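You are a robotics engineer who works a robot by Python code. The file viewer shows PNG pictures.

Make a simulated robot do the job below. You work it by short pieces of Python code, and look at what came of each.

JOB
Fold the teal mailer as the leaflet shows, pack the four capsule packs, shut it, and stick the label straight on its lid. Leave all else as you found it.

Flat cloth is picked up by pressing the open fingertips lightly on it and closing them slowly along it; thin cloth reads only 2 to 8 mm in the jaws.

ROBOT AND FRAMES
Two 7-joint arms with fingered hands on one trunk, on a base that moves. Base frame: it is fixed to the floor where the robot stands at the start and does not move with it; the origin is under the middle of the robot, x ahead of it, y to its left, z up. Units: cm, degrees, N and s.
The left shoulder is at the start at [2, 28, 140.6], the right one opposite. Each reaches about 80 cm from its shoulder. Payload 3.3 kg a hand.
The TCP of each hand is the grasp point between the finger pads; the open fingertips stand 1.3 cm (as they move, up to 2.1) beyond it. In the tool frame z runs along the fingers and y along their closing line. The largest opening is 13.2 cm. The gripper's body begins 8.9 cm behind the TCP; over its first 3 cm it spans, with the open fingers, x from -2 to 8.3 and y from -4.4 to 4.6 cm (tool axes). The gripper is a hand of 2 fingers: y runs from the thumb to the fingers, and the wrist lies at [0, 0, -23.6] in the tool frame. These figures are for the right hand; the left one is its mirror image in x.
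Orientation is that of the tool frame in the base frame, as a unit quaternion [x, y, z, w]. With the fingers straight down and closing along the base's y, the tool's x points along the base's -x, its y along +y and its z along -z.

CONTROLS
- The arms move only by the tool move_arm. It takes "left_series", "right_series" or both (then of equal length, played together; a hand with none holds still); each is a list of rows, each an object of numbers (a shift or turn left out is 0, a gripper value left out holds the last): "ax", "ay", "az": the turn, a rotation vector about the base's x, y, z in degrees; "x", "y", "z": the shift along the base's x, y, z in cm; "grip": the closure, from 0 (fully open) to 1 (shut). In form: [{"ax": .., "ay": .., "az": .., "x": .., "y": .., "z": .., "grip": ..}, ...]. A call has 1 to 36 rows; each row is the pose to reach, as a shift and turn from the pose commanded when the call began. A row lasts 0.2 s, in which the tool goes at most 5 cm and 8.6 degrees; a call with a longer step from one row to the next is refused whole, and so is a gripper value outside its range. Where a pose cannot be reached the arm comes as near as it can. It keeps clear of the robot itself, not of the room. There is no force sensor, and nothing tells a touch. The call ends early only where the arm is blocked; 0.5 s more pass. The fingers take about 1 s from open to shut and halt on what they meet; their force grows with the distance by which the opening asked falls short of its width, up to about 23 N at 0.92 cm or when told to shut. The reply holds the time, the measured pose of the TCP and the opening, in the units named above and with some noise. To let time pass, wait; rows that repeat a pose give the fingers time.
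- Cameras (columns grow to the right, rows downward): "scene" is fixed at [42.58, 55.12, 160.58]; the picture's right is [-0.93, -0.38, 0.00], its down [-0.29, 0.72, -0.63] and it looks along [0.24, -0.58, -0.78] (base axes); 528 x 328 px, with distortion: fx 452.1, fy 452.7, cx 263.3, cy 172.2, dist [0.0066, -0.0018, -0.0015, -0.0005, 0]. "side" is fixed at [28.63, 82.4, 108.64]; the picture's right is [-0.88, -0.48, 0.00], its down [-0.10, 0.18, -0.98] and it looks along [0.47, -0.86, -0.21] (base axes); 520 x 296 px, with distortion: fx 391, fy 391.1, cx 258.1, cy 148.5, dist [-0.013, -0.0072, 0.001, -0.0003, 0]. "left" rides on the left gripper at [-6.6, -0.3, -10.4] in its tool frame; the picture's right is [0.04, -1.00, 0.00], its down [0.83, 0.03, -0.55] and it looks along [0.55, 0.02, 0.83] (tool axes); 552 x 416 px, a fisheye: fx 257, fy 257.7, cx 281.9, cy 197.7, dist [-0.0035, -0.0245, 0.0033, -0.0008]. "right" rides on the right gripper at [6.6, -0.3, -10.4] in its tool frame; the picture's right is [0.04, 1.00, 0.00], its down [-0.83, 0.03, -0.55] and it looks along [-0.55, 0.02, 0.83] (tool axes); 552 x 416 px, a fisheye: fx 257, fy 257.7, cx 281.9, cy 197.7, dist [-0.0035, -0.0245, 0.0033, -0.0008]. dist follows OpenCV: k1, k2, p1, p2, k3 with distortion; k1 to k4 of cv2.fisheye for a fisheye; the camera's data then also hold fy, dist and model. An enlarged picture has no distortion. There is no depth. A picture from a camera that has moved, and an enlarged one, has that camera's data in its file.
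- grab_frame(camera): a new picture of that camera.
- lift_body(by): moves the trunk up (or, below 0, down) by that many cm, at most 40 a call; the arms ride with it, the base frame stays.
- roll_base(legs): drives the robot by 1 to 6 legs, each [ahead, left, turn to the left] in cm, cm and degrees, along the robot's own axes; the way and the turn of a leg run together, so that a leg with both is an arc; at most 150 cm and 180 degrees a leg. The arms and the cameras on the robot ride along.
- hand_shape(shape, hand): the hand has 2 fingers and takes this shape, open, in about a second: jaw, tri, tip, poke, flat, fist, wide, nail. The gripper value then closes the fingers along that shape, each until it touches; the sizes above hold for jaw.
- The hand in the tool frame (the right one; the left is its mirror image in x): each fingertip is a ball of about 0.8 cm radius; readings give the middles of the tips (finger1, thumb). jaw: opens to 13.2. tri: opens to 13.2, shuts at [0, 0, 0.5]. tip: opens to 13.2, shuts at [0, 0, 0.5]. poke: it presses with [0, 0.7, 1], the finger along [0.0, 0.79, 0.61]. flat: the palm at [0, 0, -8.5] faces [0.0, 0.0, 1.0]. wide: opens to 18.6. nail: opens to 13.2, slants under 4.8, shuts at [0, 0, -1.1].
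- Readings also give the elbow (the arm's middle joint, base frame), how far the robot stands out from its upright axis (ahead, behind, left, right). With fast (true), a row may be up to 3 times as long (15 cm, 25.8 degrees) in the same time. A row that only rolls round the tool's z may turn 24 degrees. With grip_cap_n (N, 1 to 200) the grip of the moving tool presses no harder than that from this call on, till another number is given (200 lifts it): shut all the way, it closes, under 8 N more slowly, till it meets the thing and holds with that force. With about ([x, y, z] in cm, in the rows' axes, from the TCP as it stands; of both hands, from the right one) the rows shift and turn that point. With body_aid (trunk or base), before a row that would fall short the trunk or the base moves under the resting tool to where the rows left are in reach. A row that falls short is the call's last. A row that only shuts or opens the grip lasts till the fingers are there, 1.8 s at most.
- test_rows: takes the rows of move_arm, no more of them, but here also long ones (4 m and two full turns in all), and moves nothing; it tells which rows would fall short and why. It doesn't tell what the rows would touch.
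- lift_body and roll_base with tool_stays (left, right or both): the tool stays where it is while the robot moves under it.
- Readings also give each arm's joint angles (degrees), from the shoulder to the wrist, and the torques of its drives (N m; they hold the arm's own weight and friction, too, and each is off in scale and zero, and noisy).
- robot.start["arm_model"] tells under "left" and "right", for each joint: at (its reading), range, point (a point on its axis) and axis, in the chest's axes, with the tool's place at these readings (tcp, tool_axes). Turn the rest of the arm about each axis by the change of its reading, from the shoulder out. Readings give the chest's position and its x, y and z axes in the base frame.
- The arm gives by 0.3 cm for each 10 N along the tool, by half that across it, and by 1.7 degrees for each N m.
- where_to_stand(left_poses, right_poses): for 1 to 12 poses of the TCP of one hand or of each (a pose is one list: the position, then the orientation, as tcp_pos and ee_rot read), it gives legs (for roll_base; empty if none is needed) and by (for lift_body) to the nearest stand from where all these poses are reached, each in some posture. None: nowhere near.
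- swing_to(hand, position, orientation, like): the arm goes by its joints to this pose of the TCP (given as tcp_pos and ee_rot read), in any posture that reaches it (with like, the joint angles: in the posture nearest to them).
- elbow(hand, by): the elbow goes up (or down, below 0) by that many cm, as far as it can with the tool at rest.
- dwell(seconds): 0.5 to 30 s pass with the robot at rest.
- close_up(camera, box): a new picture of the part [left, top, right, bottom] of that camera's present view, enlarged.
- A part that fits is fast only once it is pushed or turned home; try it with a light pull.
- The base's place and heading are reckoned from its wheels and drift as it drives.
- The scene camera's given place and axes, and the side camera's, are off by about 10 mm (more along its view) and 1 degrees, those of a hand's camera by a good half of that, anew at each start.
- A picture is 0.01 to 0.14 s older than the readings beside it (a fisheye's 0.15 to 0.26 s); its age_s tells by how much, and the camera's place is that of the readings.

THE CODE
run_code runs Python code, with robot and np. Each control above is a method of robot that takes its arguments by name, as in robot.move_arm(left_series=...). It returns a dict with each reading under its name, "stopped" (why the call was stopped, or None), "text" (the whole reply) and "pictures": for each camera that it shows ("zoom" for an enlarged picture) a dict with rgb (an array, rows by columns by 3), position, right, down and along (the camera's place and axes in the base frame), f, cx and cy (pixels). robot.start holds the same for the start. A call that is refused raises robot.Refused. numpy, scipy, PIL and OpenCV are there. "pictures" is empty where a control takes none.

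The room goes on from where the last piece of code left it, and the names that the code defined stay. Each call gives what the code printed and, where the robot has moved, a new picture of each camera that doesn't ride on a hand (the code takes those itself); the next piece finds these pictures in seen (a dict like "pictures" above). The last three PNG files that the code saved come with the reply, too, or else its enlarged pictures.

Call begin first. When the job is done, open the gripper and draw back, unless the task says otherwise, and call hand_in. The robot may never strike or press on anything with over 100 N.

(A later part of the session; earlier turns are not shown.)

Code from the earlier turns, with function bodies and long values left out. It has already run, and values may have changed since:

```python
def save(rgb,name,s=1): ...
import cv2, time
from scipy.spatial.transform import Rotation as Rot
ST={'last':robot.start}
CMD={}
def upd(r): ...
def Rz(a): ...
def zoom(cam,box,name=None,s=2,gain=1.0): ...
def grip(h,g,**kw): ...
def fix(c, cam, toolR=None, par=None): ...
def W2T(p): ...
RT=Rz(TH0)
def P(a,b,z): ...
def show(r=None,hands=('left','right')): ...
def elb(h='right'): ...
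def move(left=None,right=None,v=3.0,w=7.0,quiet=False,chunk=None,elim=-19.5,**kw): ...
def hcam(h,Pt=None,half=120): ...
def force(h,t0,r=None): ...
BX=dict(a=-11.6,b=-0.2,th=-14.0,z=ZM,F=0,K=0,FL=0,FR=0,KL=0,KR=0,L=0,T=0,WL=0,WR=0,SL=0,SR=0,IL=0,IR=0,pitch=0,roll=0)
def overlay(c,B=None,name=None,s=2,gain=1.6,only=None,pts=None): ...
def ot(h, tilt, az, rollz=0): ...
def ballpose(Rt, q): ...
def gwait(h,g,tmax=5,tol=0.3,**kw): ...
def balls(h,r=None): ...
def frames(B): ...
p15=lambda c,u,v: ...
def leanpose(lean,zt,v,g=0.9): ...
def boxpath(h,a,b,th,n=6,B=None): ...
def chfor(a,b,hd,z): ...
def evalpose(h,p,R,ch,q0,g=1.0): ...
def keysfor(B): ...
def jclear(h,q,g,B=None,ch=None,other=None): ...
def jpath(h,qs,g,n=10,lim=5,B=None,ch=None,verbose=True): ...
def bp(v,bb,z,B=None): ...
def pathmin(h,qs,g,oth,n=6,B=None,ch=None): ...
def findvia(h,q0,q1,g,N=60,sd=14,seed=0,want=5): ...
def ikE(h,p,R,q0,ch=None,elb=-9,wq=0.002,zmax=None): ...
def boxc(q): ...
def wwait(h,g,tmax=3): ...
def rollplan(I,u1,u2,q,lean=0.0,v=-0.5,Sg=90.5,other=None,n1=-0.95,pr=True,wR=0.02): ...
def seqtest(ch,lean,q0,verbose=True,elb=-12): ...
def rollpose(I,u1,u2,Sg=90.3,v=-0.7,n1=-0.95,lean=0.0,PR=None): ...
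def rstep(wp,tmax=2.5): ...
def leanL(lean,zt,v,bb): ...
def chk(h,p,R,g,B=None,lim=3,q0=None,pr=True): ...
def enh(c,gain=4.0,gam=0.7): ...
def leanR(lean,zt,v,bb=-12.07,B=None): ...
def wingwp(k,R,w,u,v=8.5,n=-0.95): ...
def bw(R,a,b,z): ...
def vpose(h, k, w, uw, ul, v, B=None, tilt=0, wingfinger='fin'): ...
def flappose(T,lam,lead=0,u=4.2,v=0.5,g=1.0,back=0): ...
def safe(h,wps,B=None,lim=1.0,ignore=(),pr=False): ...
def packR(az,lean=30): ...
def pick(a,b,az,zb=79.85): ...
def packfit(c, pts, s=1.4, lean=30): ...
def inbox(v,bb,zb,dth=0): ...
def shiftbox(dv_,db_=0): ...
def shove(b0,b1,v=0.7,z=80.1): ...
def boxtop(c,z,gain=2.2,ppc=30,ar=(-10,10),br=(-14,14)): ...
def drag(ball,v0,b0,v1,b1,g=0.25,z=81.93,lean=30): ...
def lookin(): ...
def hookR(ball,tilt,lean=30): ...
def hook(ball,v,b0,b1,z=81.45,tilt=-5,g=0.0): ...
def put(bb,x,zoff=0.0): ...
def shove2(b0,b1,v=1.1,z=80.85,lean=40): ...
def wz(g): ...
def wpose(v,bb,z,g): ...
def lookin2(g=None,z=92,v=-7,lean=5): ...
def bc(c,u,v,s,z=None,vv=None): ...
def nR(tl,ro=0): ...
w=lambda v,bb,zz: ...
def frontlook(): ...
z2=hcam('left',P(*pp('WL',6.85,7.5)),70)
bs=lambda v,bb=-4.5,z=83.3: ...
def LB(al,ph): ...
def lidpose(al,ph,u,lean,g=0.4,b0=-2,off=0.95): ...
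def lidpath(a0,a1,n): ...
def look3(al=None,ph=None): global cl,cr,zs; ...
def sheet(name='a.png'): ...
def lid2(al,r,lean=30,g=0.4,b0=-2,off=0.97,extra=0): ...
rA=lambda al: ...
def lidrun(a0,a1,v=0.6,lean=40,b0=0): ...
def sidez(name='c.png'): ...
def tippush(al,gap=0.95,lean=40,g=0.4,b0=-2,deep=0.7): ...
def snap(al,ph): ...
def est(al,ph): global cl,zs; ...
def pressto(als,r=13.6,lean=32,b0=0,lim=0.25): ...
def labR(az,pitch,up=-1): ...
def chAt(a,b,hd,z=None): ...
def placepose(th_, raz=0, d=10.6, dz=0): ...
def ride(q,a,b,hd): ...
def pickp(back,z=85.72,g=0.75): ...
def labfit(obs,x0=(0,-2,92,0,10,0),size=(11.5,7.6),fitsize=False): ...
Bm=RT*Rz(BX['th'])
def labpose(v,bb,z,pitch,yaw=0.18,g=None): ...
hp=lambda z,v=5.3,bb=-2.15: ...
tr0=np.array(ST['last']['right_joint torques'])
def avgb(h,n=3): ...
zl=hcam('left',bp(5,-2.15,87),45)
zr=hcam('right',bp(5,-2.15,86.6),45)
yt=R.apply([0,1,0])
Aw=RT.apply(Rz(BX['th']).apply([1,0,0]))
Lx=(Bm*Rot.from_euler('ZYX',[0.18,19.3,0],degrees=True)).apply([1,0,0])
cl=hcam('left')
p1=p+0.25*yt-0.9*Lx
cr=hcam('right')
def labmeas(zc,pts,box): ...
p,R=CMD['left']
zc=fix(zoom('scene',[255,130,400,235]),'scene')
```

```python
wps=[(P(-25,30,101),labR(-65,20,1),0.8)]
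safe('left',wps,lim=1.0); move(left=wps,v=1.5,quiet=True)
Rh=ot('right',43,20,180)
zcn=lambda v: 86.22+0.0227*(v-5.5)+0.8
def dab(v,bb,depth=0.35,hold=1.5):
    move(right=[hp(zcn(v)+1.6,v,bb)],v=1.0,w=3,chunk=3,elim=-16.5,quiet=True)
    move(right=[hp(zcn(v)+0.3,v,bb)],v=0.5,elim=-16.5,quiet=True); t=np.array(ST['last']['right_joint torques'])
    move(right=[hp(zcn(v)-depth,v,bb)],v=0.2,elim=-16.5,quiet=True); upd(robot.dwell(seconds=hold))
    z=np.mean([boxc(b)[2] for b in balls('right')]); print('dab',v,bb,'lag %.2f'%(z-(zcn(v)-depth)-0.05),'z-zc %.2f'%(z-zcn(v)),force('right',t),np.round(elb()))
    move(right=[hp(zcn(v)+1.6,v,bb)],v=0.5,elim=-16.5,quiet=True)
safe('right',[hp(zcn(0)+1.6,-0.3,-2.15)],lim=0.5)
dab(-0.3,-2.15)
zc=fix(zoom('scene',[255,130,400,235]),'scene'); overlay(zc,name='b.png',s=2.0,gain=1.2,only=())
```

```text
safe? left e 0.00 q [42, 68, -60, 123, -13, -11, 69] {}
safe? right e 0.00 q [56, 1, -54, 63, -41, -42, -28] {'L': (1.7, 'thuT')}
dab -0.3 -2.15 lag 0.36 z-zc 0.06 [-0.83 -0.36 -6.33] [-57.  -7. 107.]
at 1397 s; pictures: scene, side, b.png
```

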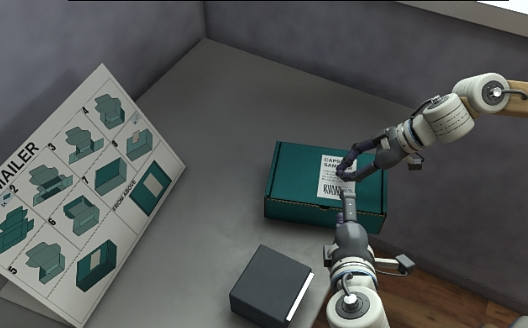

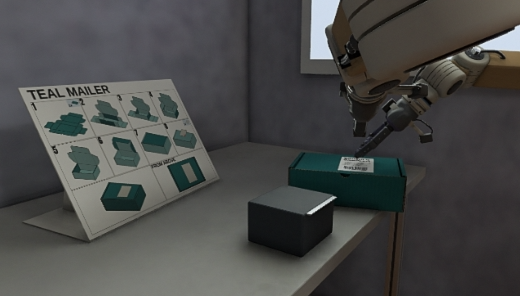

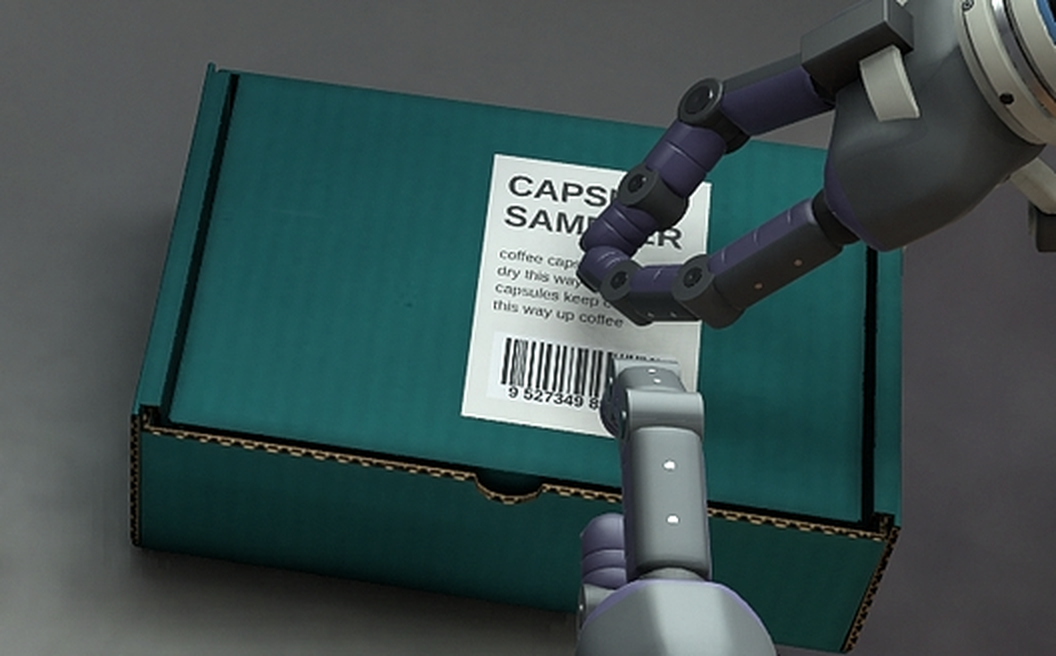

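```python
pts=[(3.9,-4.5),(3.9,-2.15),(3.9,0.1),(-0.3,0.1),(-4.6,0.1),(-4.6,-2.15),(-4.6,-4.5),(-0.3,-4.5)]
safe('right',[hp(zcn(v)+0.0,v,b) for v,b in pts],lim=0.6,ignore=('L','T'))
for v_,b_ in pts: dab(v_,b_,0.42,1.5)
dab(-0.3,-2.15,0.55,3.0)
move(right=[hp(91,0,-5),hp(95,3,-10)],v=1.0,chunk=3,elim=-16.5)
zc=fix(zoom('scene',[255,130,400,235]),'scene'); overlay(zc,name='b.png',s=2.0,gain=1.2,only=())
zs=sidez('c.png')
```

```text
safe? right e 0.00 q [51, 5, -55, 71, -40, -44, -27] {'F': (1.4, 'fin2'), 'K': (2.3, 'thu2'), 'FR': (2.7, 'cam'), 'KR': (3.1, 'cam'), 'L': (0.1, 'thuT'), 'T': (1.1, 'fin2'), 'WR': (2.9, 'cam'), 'SR': (2.3, 'cam'), 'PR': (2.3, 'cam'), 'IR': (2.4, 'cam')}
dab 3.9 -4.5 lag 0.40 z-zc 0.03 [ 1.91  1.64 -7.02] [-58. -10. 106.]
dab 3.9 -2.15 lag 0.54 z-zc 0.17 [ 1.35  0.63 -8.67] [-56.  -8. 108.]
dab 3.9 0.1 lag 0.41 z-zc 0.04 [ 3.72  1.35 -9.65] [-55.  -6. 109.]
dab -0.3 0.1 lag 0.43 z-zc 0.06 [-0.09  0.38 -8.18] [-55.  -5. 108.]
dab -4.6 0.1 lag 0.36 z-zc -0.01 [ 1.29  2.6  -8.02] [-56.  -3. 108.]
dab -4.6 -2.15 lag 0.29 z-zc -0.08 [-0.67  0.22 -5.28] [-57.  -5. 106.]
dab -4.6 -4.5 lag 0.29 z-zc -0.08 [-0.57  2.19 -7.61] [-58.  -7. 105.]
dab -0.3 -4.5 lag 0.32 z-zc -0.05 [ 2.04  1.27 -9.3 ] [-58.  -9. 105.]
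dab -0.3 -2.15 lag 0.52 z-zc 0.02 [  1.47   0.82 -12.07] [-57.  -7. 107.]
right T [-25.58   6.9   95.21] err [-0.06  0.15 -0.14] rerr 0.1 z [ 0.64  0.23 -0.73] open 0.0 elb [-58. -12. 107.] q [53, 12, -41, 92, -74, -51, -3]
at 1459 s; pictures: scene, side, b.png, c.png
```

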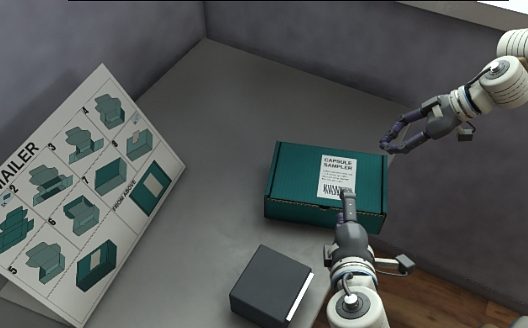

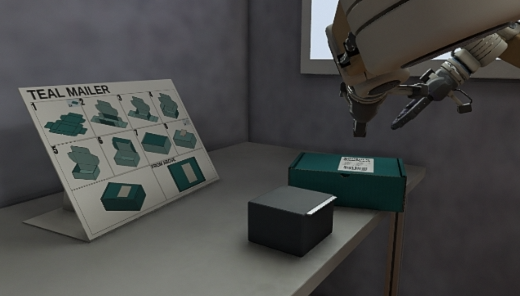

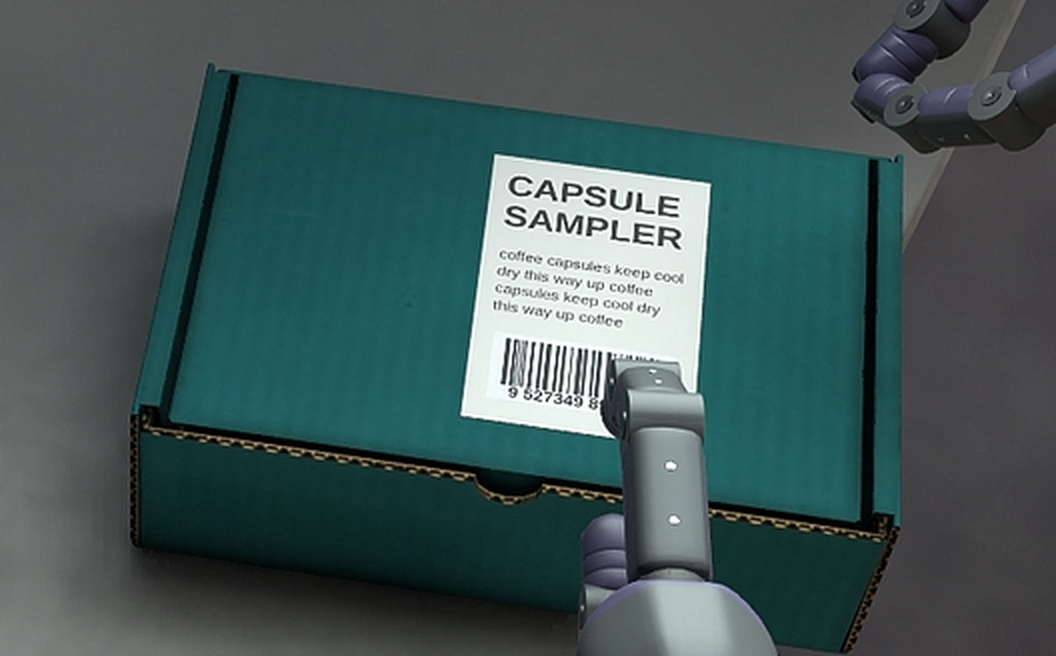

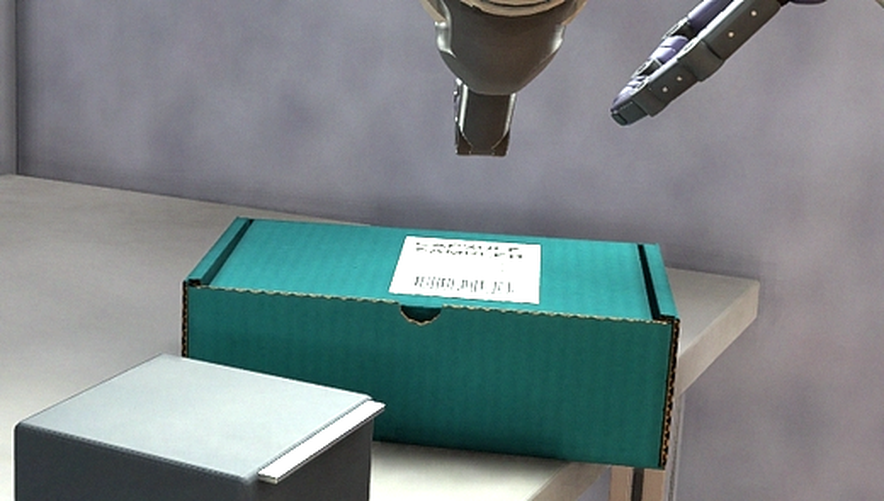

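```python
Rq=ot('right',60,BX['th']+90,180)
pq=lambda bb,z,v=0.0:(ballpose(Rq,W2T(bp(v,bb,z))),Rq,0.45)
wps=[pq(-15,93,1),pq(-15.5,86),pq(-14.6,82)]
safe('right',wps,lim=0.6)
B2=dict(BX); d_=Rz(BX['th']).apply([0,7.5,0]); B2['a']+=d_[0]; B2['b']+=d_[1]
chk('right',*pq(-13.4+7.5,82),B=B2)
move(right=wps,v=1.0,w=4,chunk=3,elim=-16.5)
move(right=[pq(-13.4,82),pq(-13.4+7.5,82)],v=0.4,chunk=8,elim=-16.5)
move(right=[pq(-8.5,82.5)],v=0.6,elim=-16.5,quiet=True)
BX.update(a=B2['a'],b=B2['b'])
zc=fix(zoom('scene',[215,115,400,245]),'scene'); overlay(zc,name='b.png',s=2.0,gain=1.3,only=('F','L'))
```

```text
safe? right e 0.00 q [9, 12, -34, 96, -12, -34, -72] {'base': (3.4, 'thuT'), 'K': (3.4, 'thuT'), 'FR': (1.5, 'finT'), 'KR': (1.5, 'thuT'), 'L': (3.2, 'finT'), 'WR': (2.3, 'thuT'), 'SR': (1.2, 'thuT'), 'PR': (2.1, 'thuT'), 'IR': (1.8, 'thuT')}
   [-22.7  10.9  82.2] q [35, 11, -62, 75, -3, -28, -50] e 0.00 elb [-65.  -9.  99.] {'base': 'thuT 3.0', 'F': 'fin2 2.9', 'K': 'thuT 2.8', 'FR': 'finT 0.3', 'KR': 'thuT 0.3', 'WR': 'thuT 1.1', 'SR': 'thuT -0.0', 'IR': 'thuT 0.6'}
right T [-31.11   8.12  82.31] err [-0.18  0.01  0.07] rerr 0.3 z [ 0.82  0.27 -0.5 ] open 7.17 elb [-73. -13.  97.] q [20, 23, -56, 98, 0, -33, -57]
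right T [-22.73  11.01  82.4 ] err [-0.05  0.13  0.16] rerr 0.4 z [ 0.82  0.27 -0.5 ] open 7.22 elb [-66.  -8.  98.] q [31, 10, -55, 76, -5, -29, -56]
at 1474 s; pictures: scene, side, b.png
```

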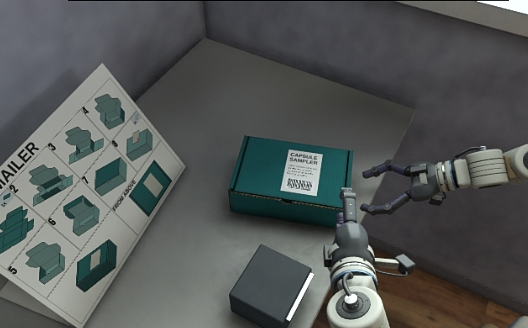

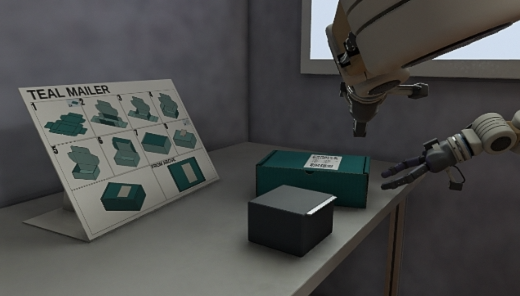

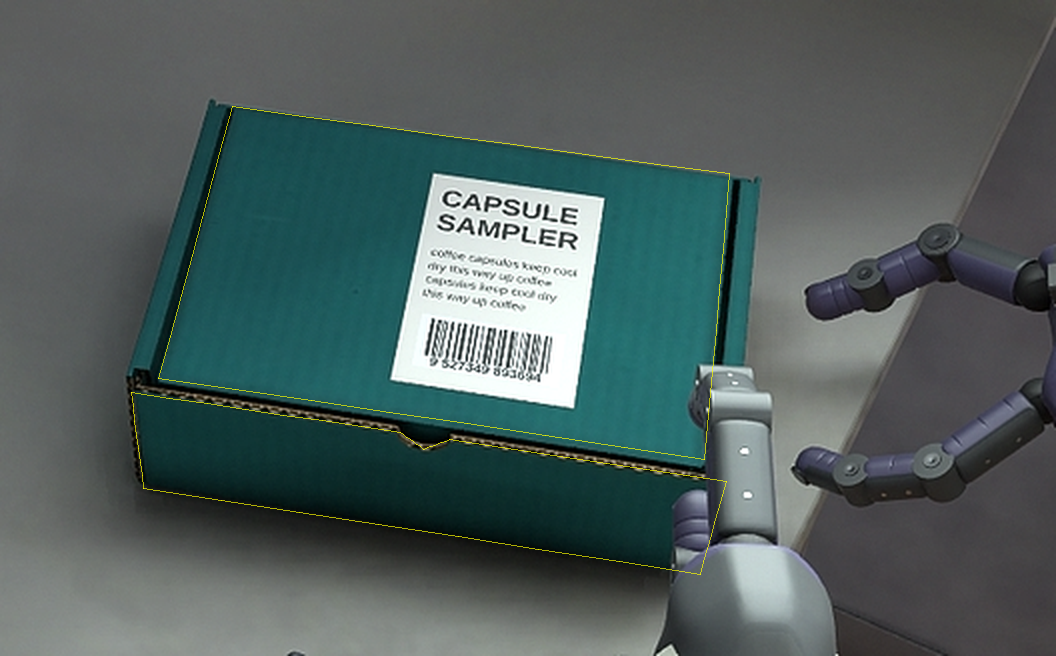

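```python
def relmeas():
    zc=fix(zoom('scene',[222,128,362,222]),'scene'); return zc
move(left=[(P(-29,37,101),labR(-50,15,1),0.8)],v=1.5,quiet=True)
z0=relmeas()
Rh=ot('right',47,20,180)
wps=[pq(-16,86),(bp(-1,-13,92),Rh,1.0),hp(zcn(-2)+1.6,-2,-5)]
safe('right',wps,lim=0.6); safe('right',[hp(zcn(-2),-2,-3.8)],lim=0.6,ignore=('L','T','SR','PR','IR','WR','FR','KR'))
chk('right',*hp(zcn(-2),-2,-3.8))
move(right=wps,v=1.0,w=4,chunk=3,elim=-16.5,quiet=True); gwait('right',1.0,tmax=2)
move(right=[hp(zcn(-2)+0.3,-2,-4.8)],v=0.4,elim=-16.5,quiet=True); t=np.array(ST['last']['right_joint torques'])
move(right=[hp(zcn(-2)-0.2,-2,-4.8)],v=0.2,elim=-16.5,quiet=True); print(force('right',t),avgb('right',1))
move(right=[hp(zcn(-2)-0.2,-2,-3.8)],v=0.15,elim=-16.5,quiet=True); print(force('right',t),avgb('right',1))
move(right=[hp(zcn(-2)+2,-2,-3.8),hp(93,0,-14)],v=0.8,chunk=3,elim=-16.5,quiet=True)
z1=relmeas()
save(np.clip(z0['rgb']*1.3,0,255),'a.png',2); save(np.clip(z1['rgb']*1.3,0,255),'b.png',2)
```

```text
safe? right e 0.00 q [56, -9, -50, 47, -28, -38, -44] {'FR': (2.5, 'finT'), 'KR': (2.6, 'thuT'), 'L': (1.7, 'thuT'), 'WR': (3.2, 'thuT'), 'SR': (2.1, 'thuT'), 'PR': (2.1, 'thuT'), 'IR': (2.6, 'thuT')}
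safe? right e 0.00 q [60, -13, -56, 34, -26, -29, -42] {'F': (1.9, 'fin1'), 'K': (3.4, 'thu1'), 'FR': (-0.8, 'fin2'), 'KR': (-0.8, 'thu2'), 'L': (-0.9, 'fin2'), 'T': (1.4, 'fin1'), 'WR': (-0.9, 'thu2'), 'SR': (-0.8, 'fin2'), 'PR': (-1.0, 'fin1'), 'IR': (-1.0, 'thu2')}
   [-14.2  15.8  87.2] q [58, -13, -51, 35, -25, -31, -47] e 0.01 elb [-54.   0. 109.] {'L': 'thuT 0.1', 'T': 'fin2 2.6'}
   g 1.00 gap 0.97 want 1.55 after 2.0 s [[0.09, 0.46, 0.54], [0.01, -0.47, 0.29]]
[ 0.97  0.53 -4.18] [[-2.45, -5.04, 86.62], [-1.52, -5.14, 86.85]]
[ 0.78 -0.58 -2.5 ] [[-2.45, -3.81, 86.74], [-1.6, -3.93, 86.91]]
at 1497 s; pictures: scene, side, a.png, b.png
```

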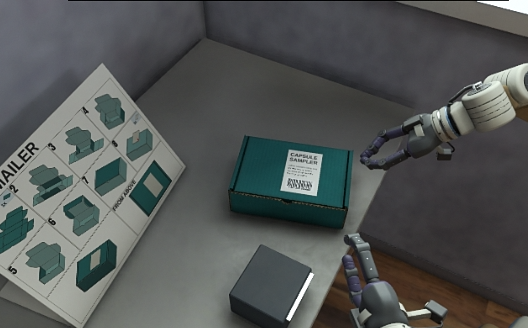

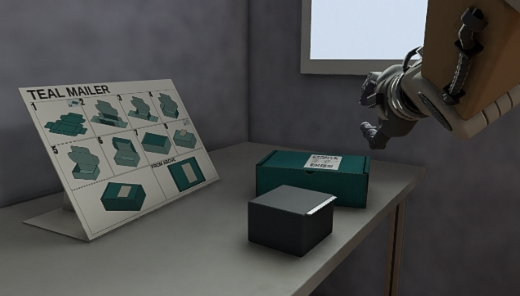

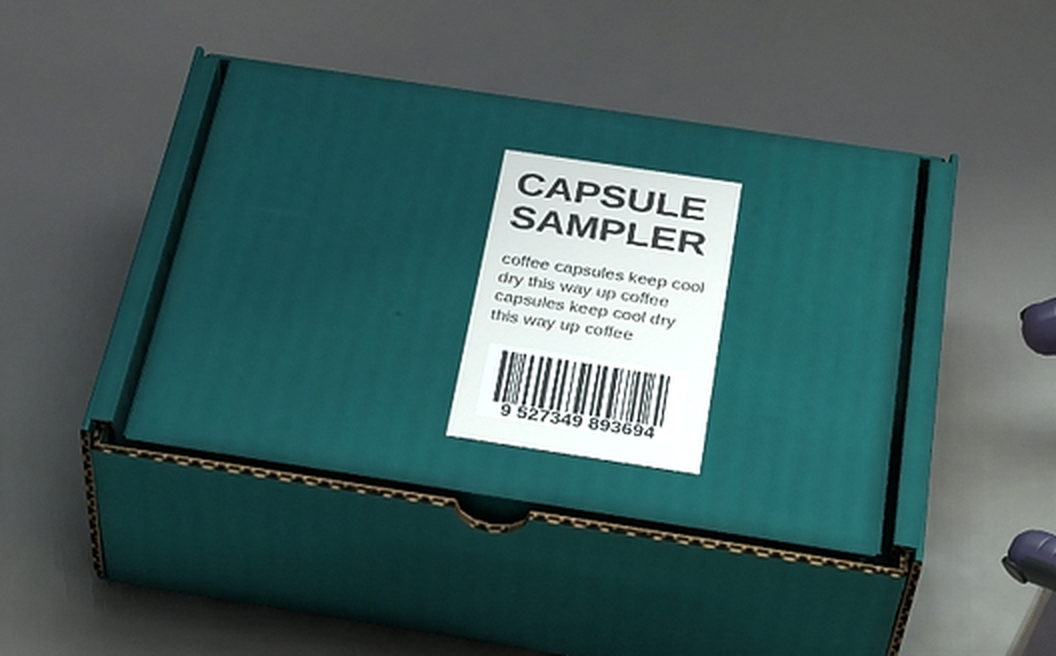

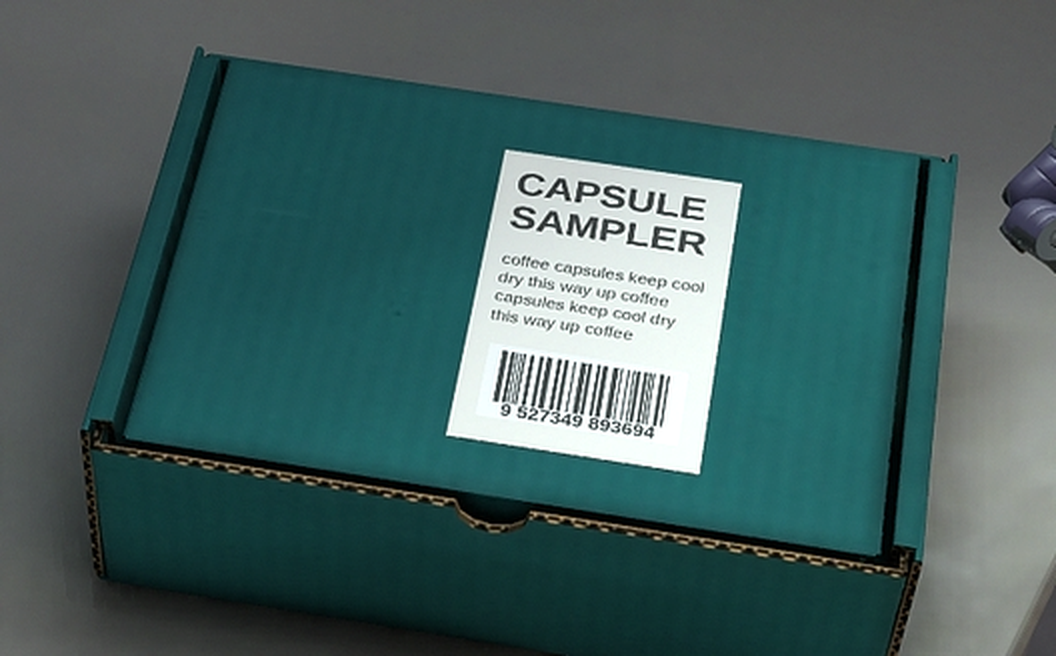

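```python
L=np.array(labmeas(z1,[(505,150),(742,183),(700,474),(446,436)],[(198,47),(956,155),(920,572),(82,438)])); print(L.tolist(),'centre',L.mean(0),'skew',np.degrees(np.arctan2((L[0,0]+L[1,0]-L[2,0]-L[3,0])/2,11.5)))
wr=[(P(-30,4,97),ot('right',58,18,180),0.0)]
safe('right',wr,lim=1.0); move(right=wr,v=1.2,w=4,chunk=3,elim=-17.5)
wl=[(P(-31,42,104),labR(-45,15,1),0.0)]
safe('left',wl,lim=1.0); move(left=wl,v=1.5)
upd(robot.dwell(seconds=15))
now=robot.grab_frame(camera='scene')['pictures']['scene']['rgb']; st=robot.start['pictures']['scene']['rgb']
save(np.clip(np.vstack([st,now])*1.5,0,255),'a.png',1.5)
z2=relmeas(); save(np.clip(z2['rgb']*1.3,0,255),'b.png',2)
zs=zoom('side',[235,125,385,260]); save(np.clip(zs['rgb']*2.2,0,255),'c.png',1.8)
```

```text
[[-1.79, 5.53], [5.87, 5.59], [5.85, -6.05], [-1.79, -6.12]] centre [ 2.04 -0.26] skew 0.04982240441026949
safe? right e 0.00 q [24, 10, -14, 115, -65, -56, -31] {}
right T [-30.22   3.99  97.  ] err [-0.22 -0.01  0.  ] rerr 0.4 z [ 0.8   0.26 -0.53] open 13.19 elb [-68. -13.  99.] q [28, 17, -23, 116, -60, -54, -24]
safe? left e 1.39 q [83, 96, -135, 144, 30, -12, 52] {}
Traceback (most recent call last):
  File "code281", line 6, in <module>
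    safe('left',wl,lim=1.0); move(left=wl,v=1.5)
    ~~~~^^^^^^^^^^^^^^^^^^^
  File "code168", line 14, in safe
    if bad or em>0.3: raise RuntimeError('not safe: %s e %.2f'%(bad,em))
                      ^^^^^^^^^^^^^^^^^^^^^^^^^^^^^^^^^^^^^^^^^^^^^^^^^^
RuntimeError: not safe: {} e 1.39
at 1501 s; pictures: scene, side
```

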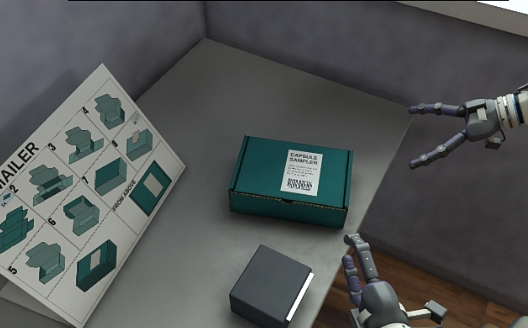

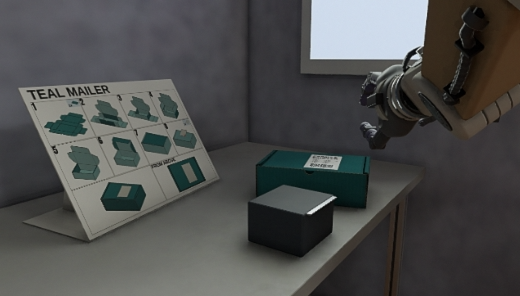

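```python
safe('left',[(CMD['left'][0],CMD['left'][1],0.0)],lim=1.0); grip('left',0.0)
upd(robot.dwell(seconds=15)); show()
now=robot.grab_frame(camera='scene')['pictures']['scene']['rgb']; st=robot.start['pictures']['scene']['rgb']
save(np.clip(np.vstack([st,now])*1.5,0,255),'a.png',1.5)
z2=relmeas(); save(np.clip(z2['rgb']*1.3,0,255),'b.png',2)
zs=zoom('side',[235,125,385,260]); save(np.clip(zs['rgb']*2.2,0,255),'c.png',1.8)
```

```text
safe? left e 0.00 q [19, 80, -66, 140, 25, -20, 51] {}
left T [-28.85  36.97 101.  ] err [ 0.15 -0.03  0.  ] rerr 0.3 z [ 0.62 -0.74 -0.26] open 13.19 elb [-51.  78. 117.] q [19, 81, -66, 140, 26, -20, 51]
right T [-30.22   3.99  96.99] err [-0.22 -0.01 -0.01] rerr 0.4 z [ 0.8   0.26 -0.53] open 13.19 elb [-68. -13.  99.] q [28, 17, -23, 116, -60, -54, -24]
at 1517 s; pictures: scene, side, a.png, b.png, c.png
```

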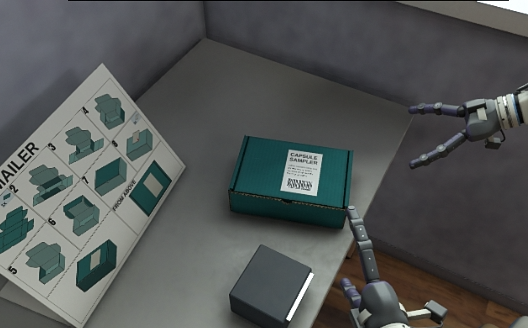

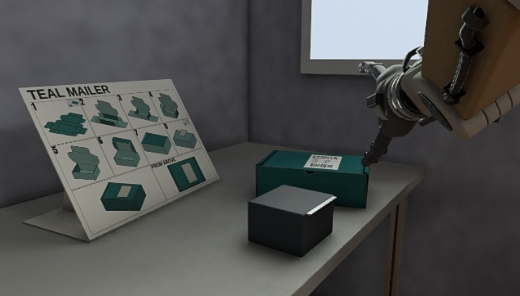

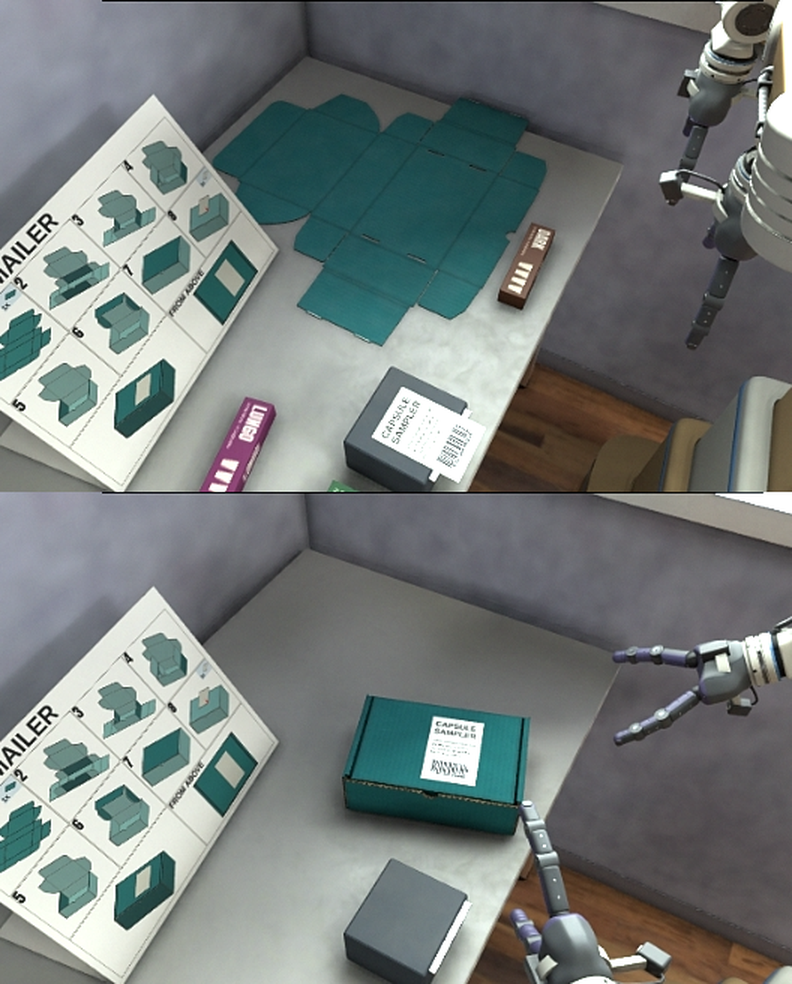

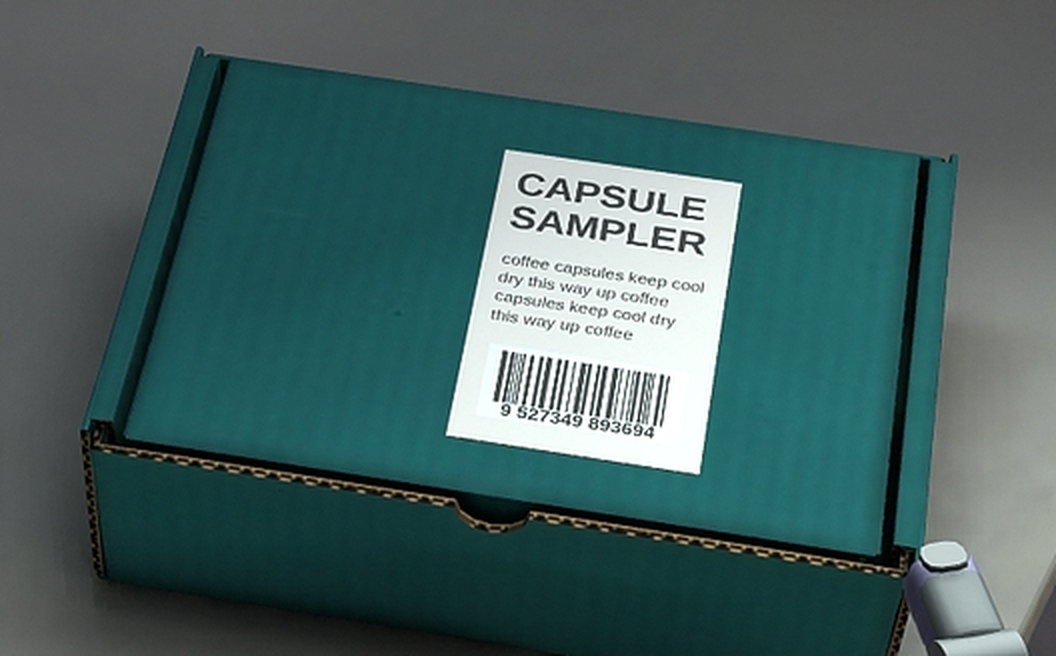

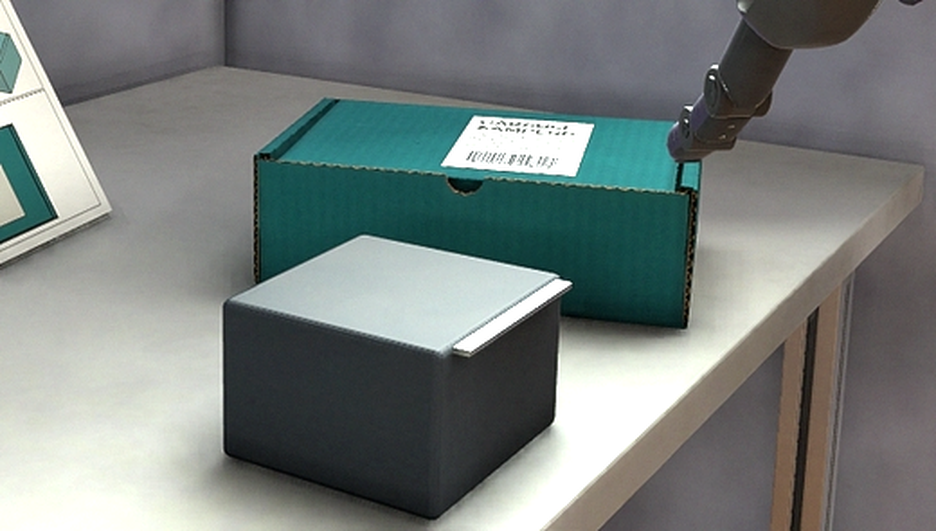

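Request:
hand_in()

```text
Handed in.
```

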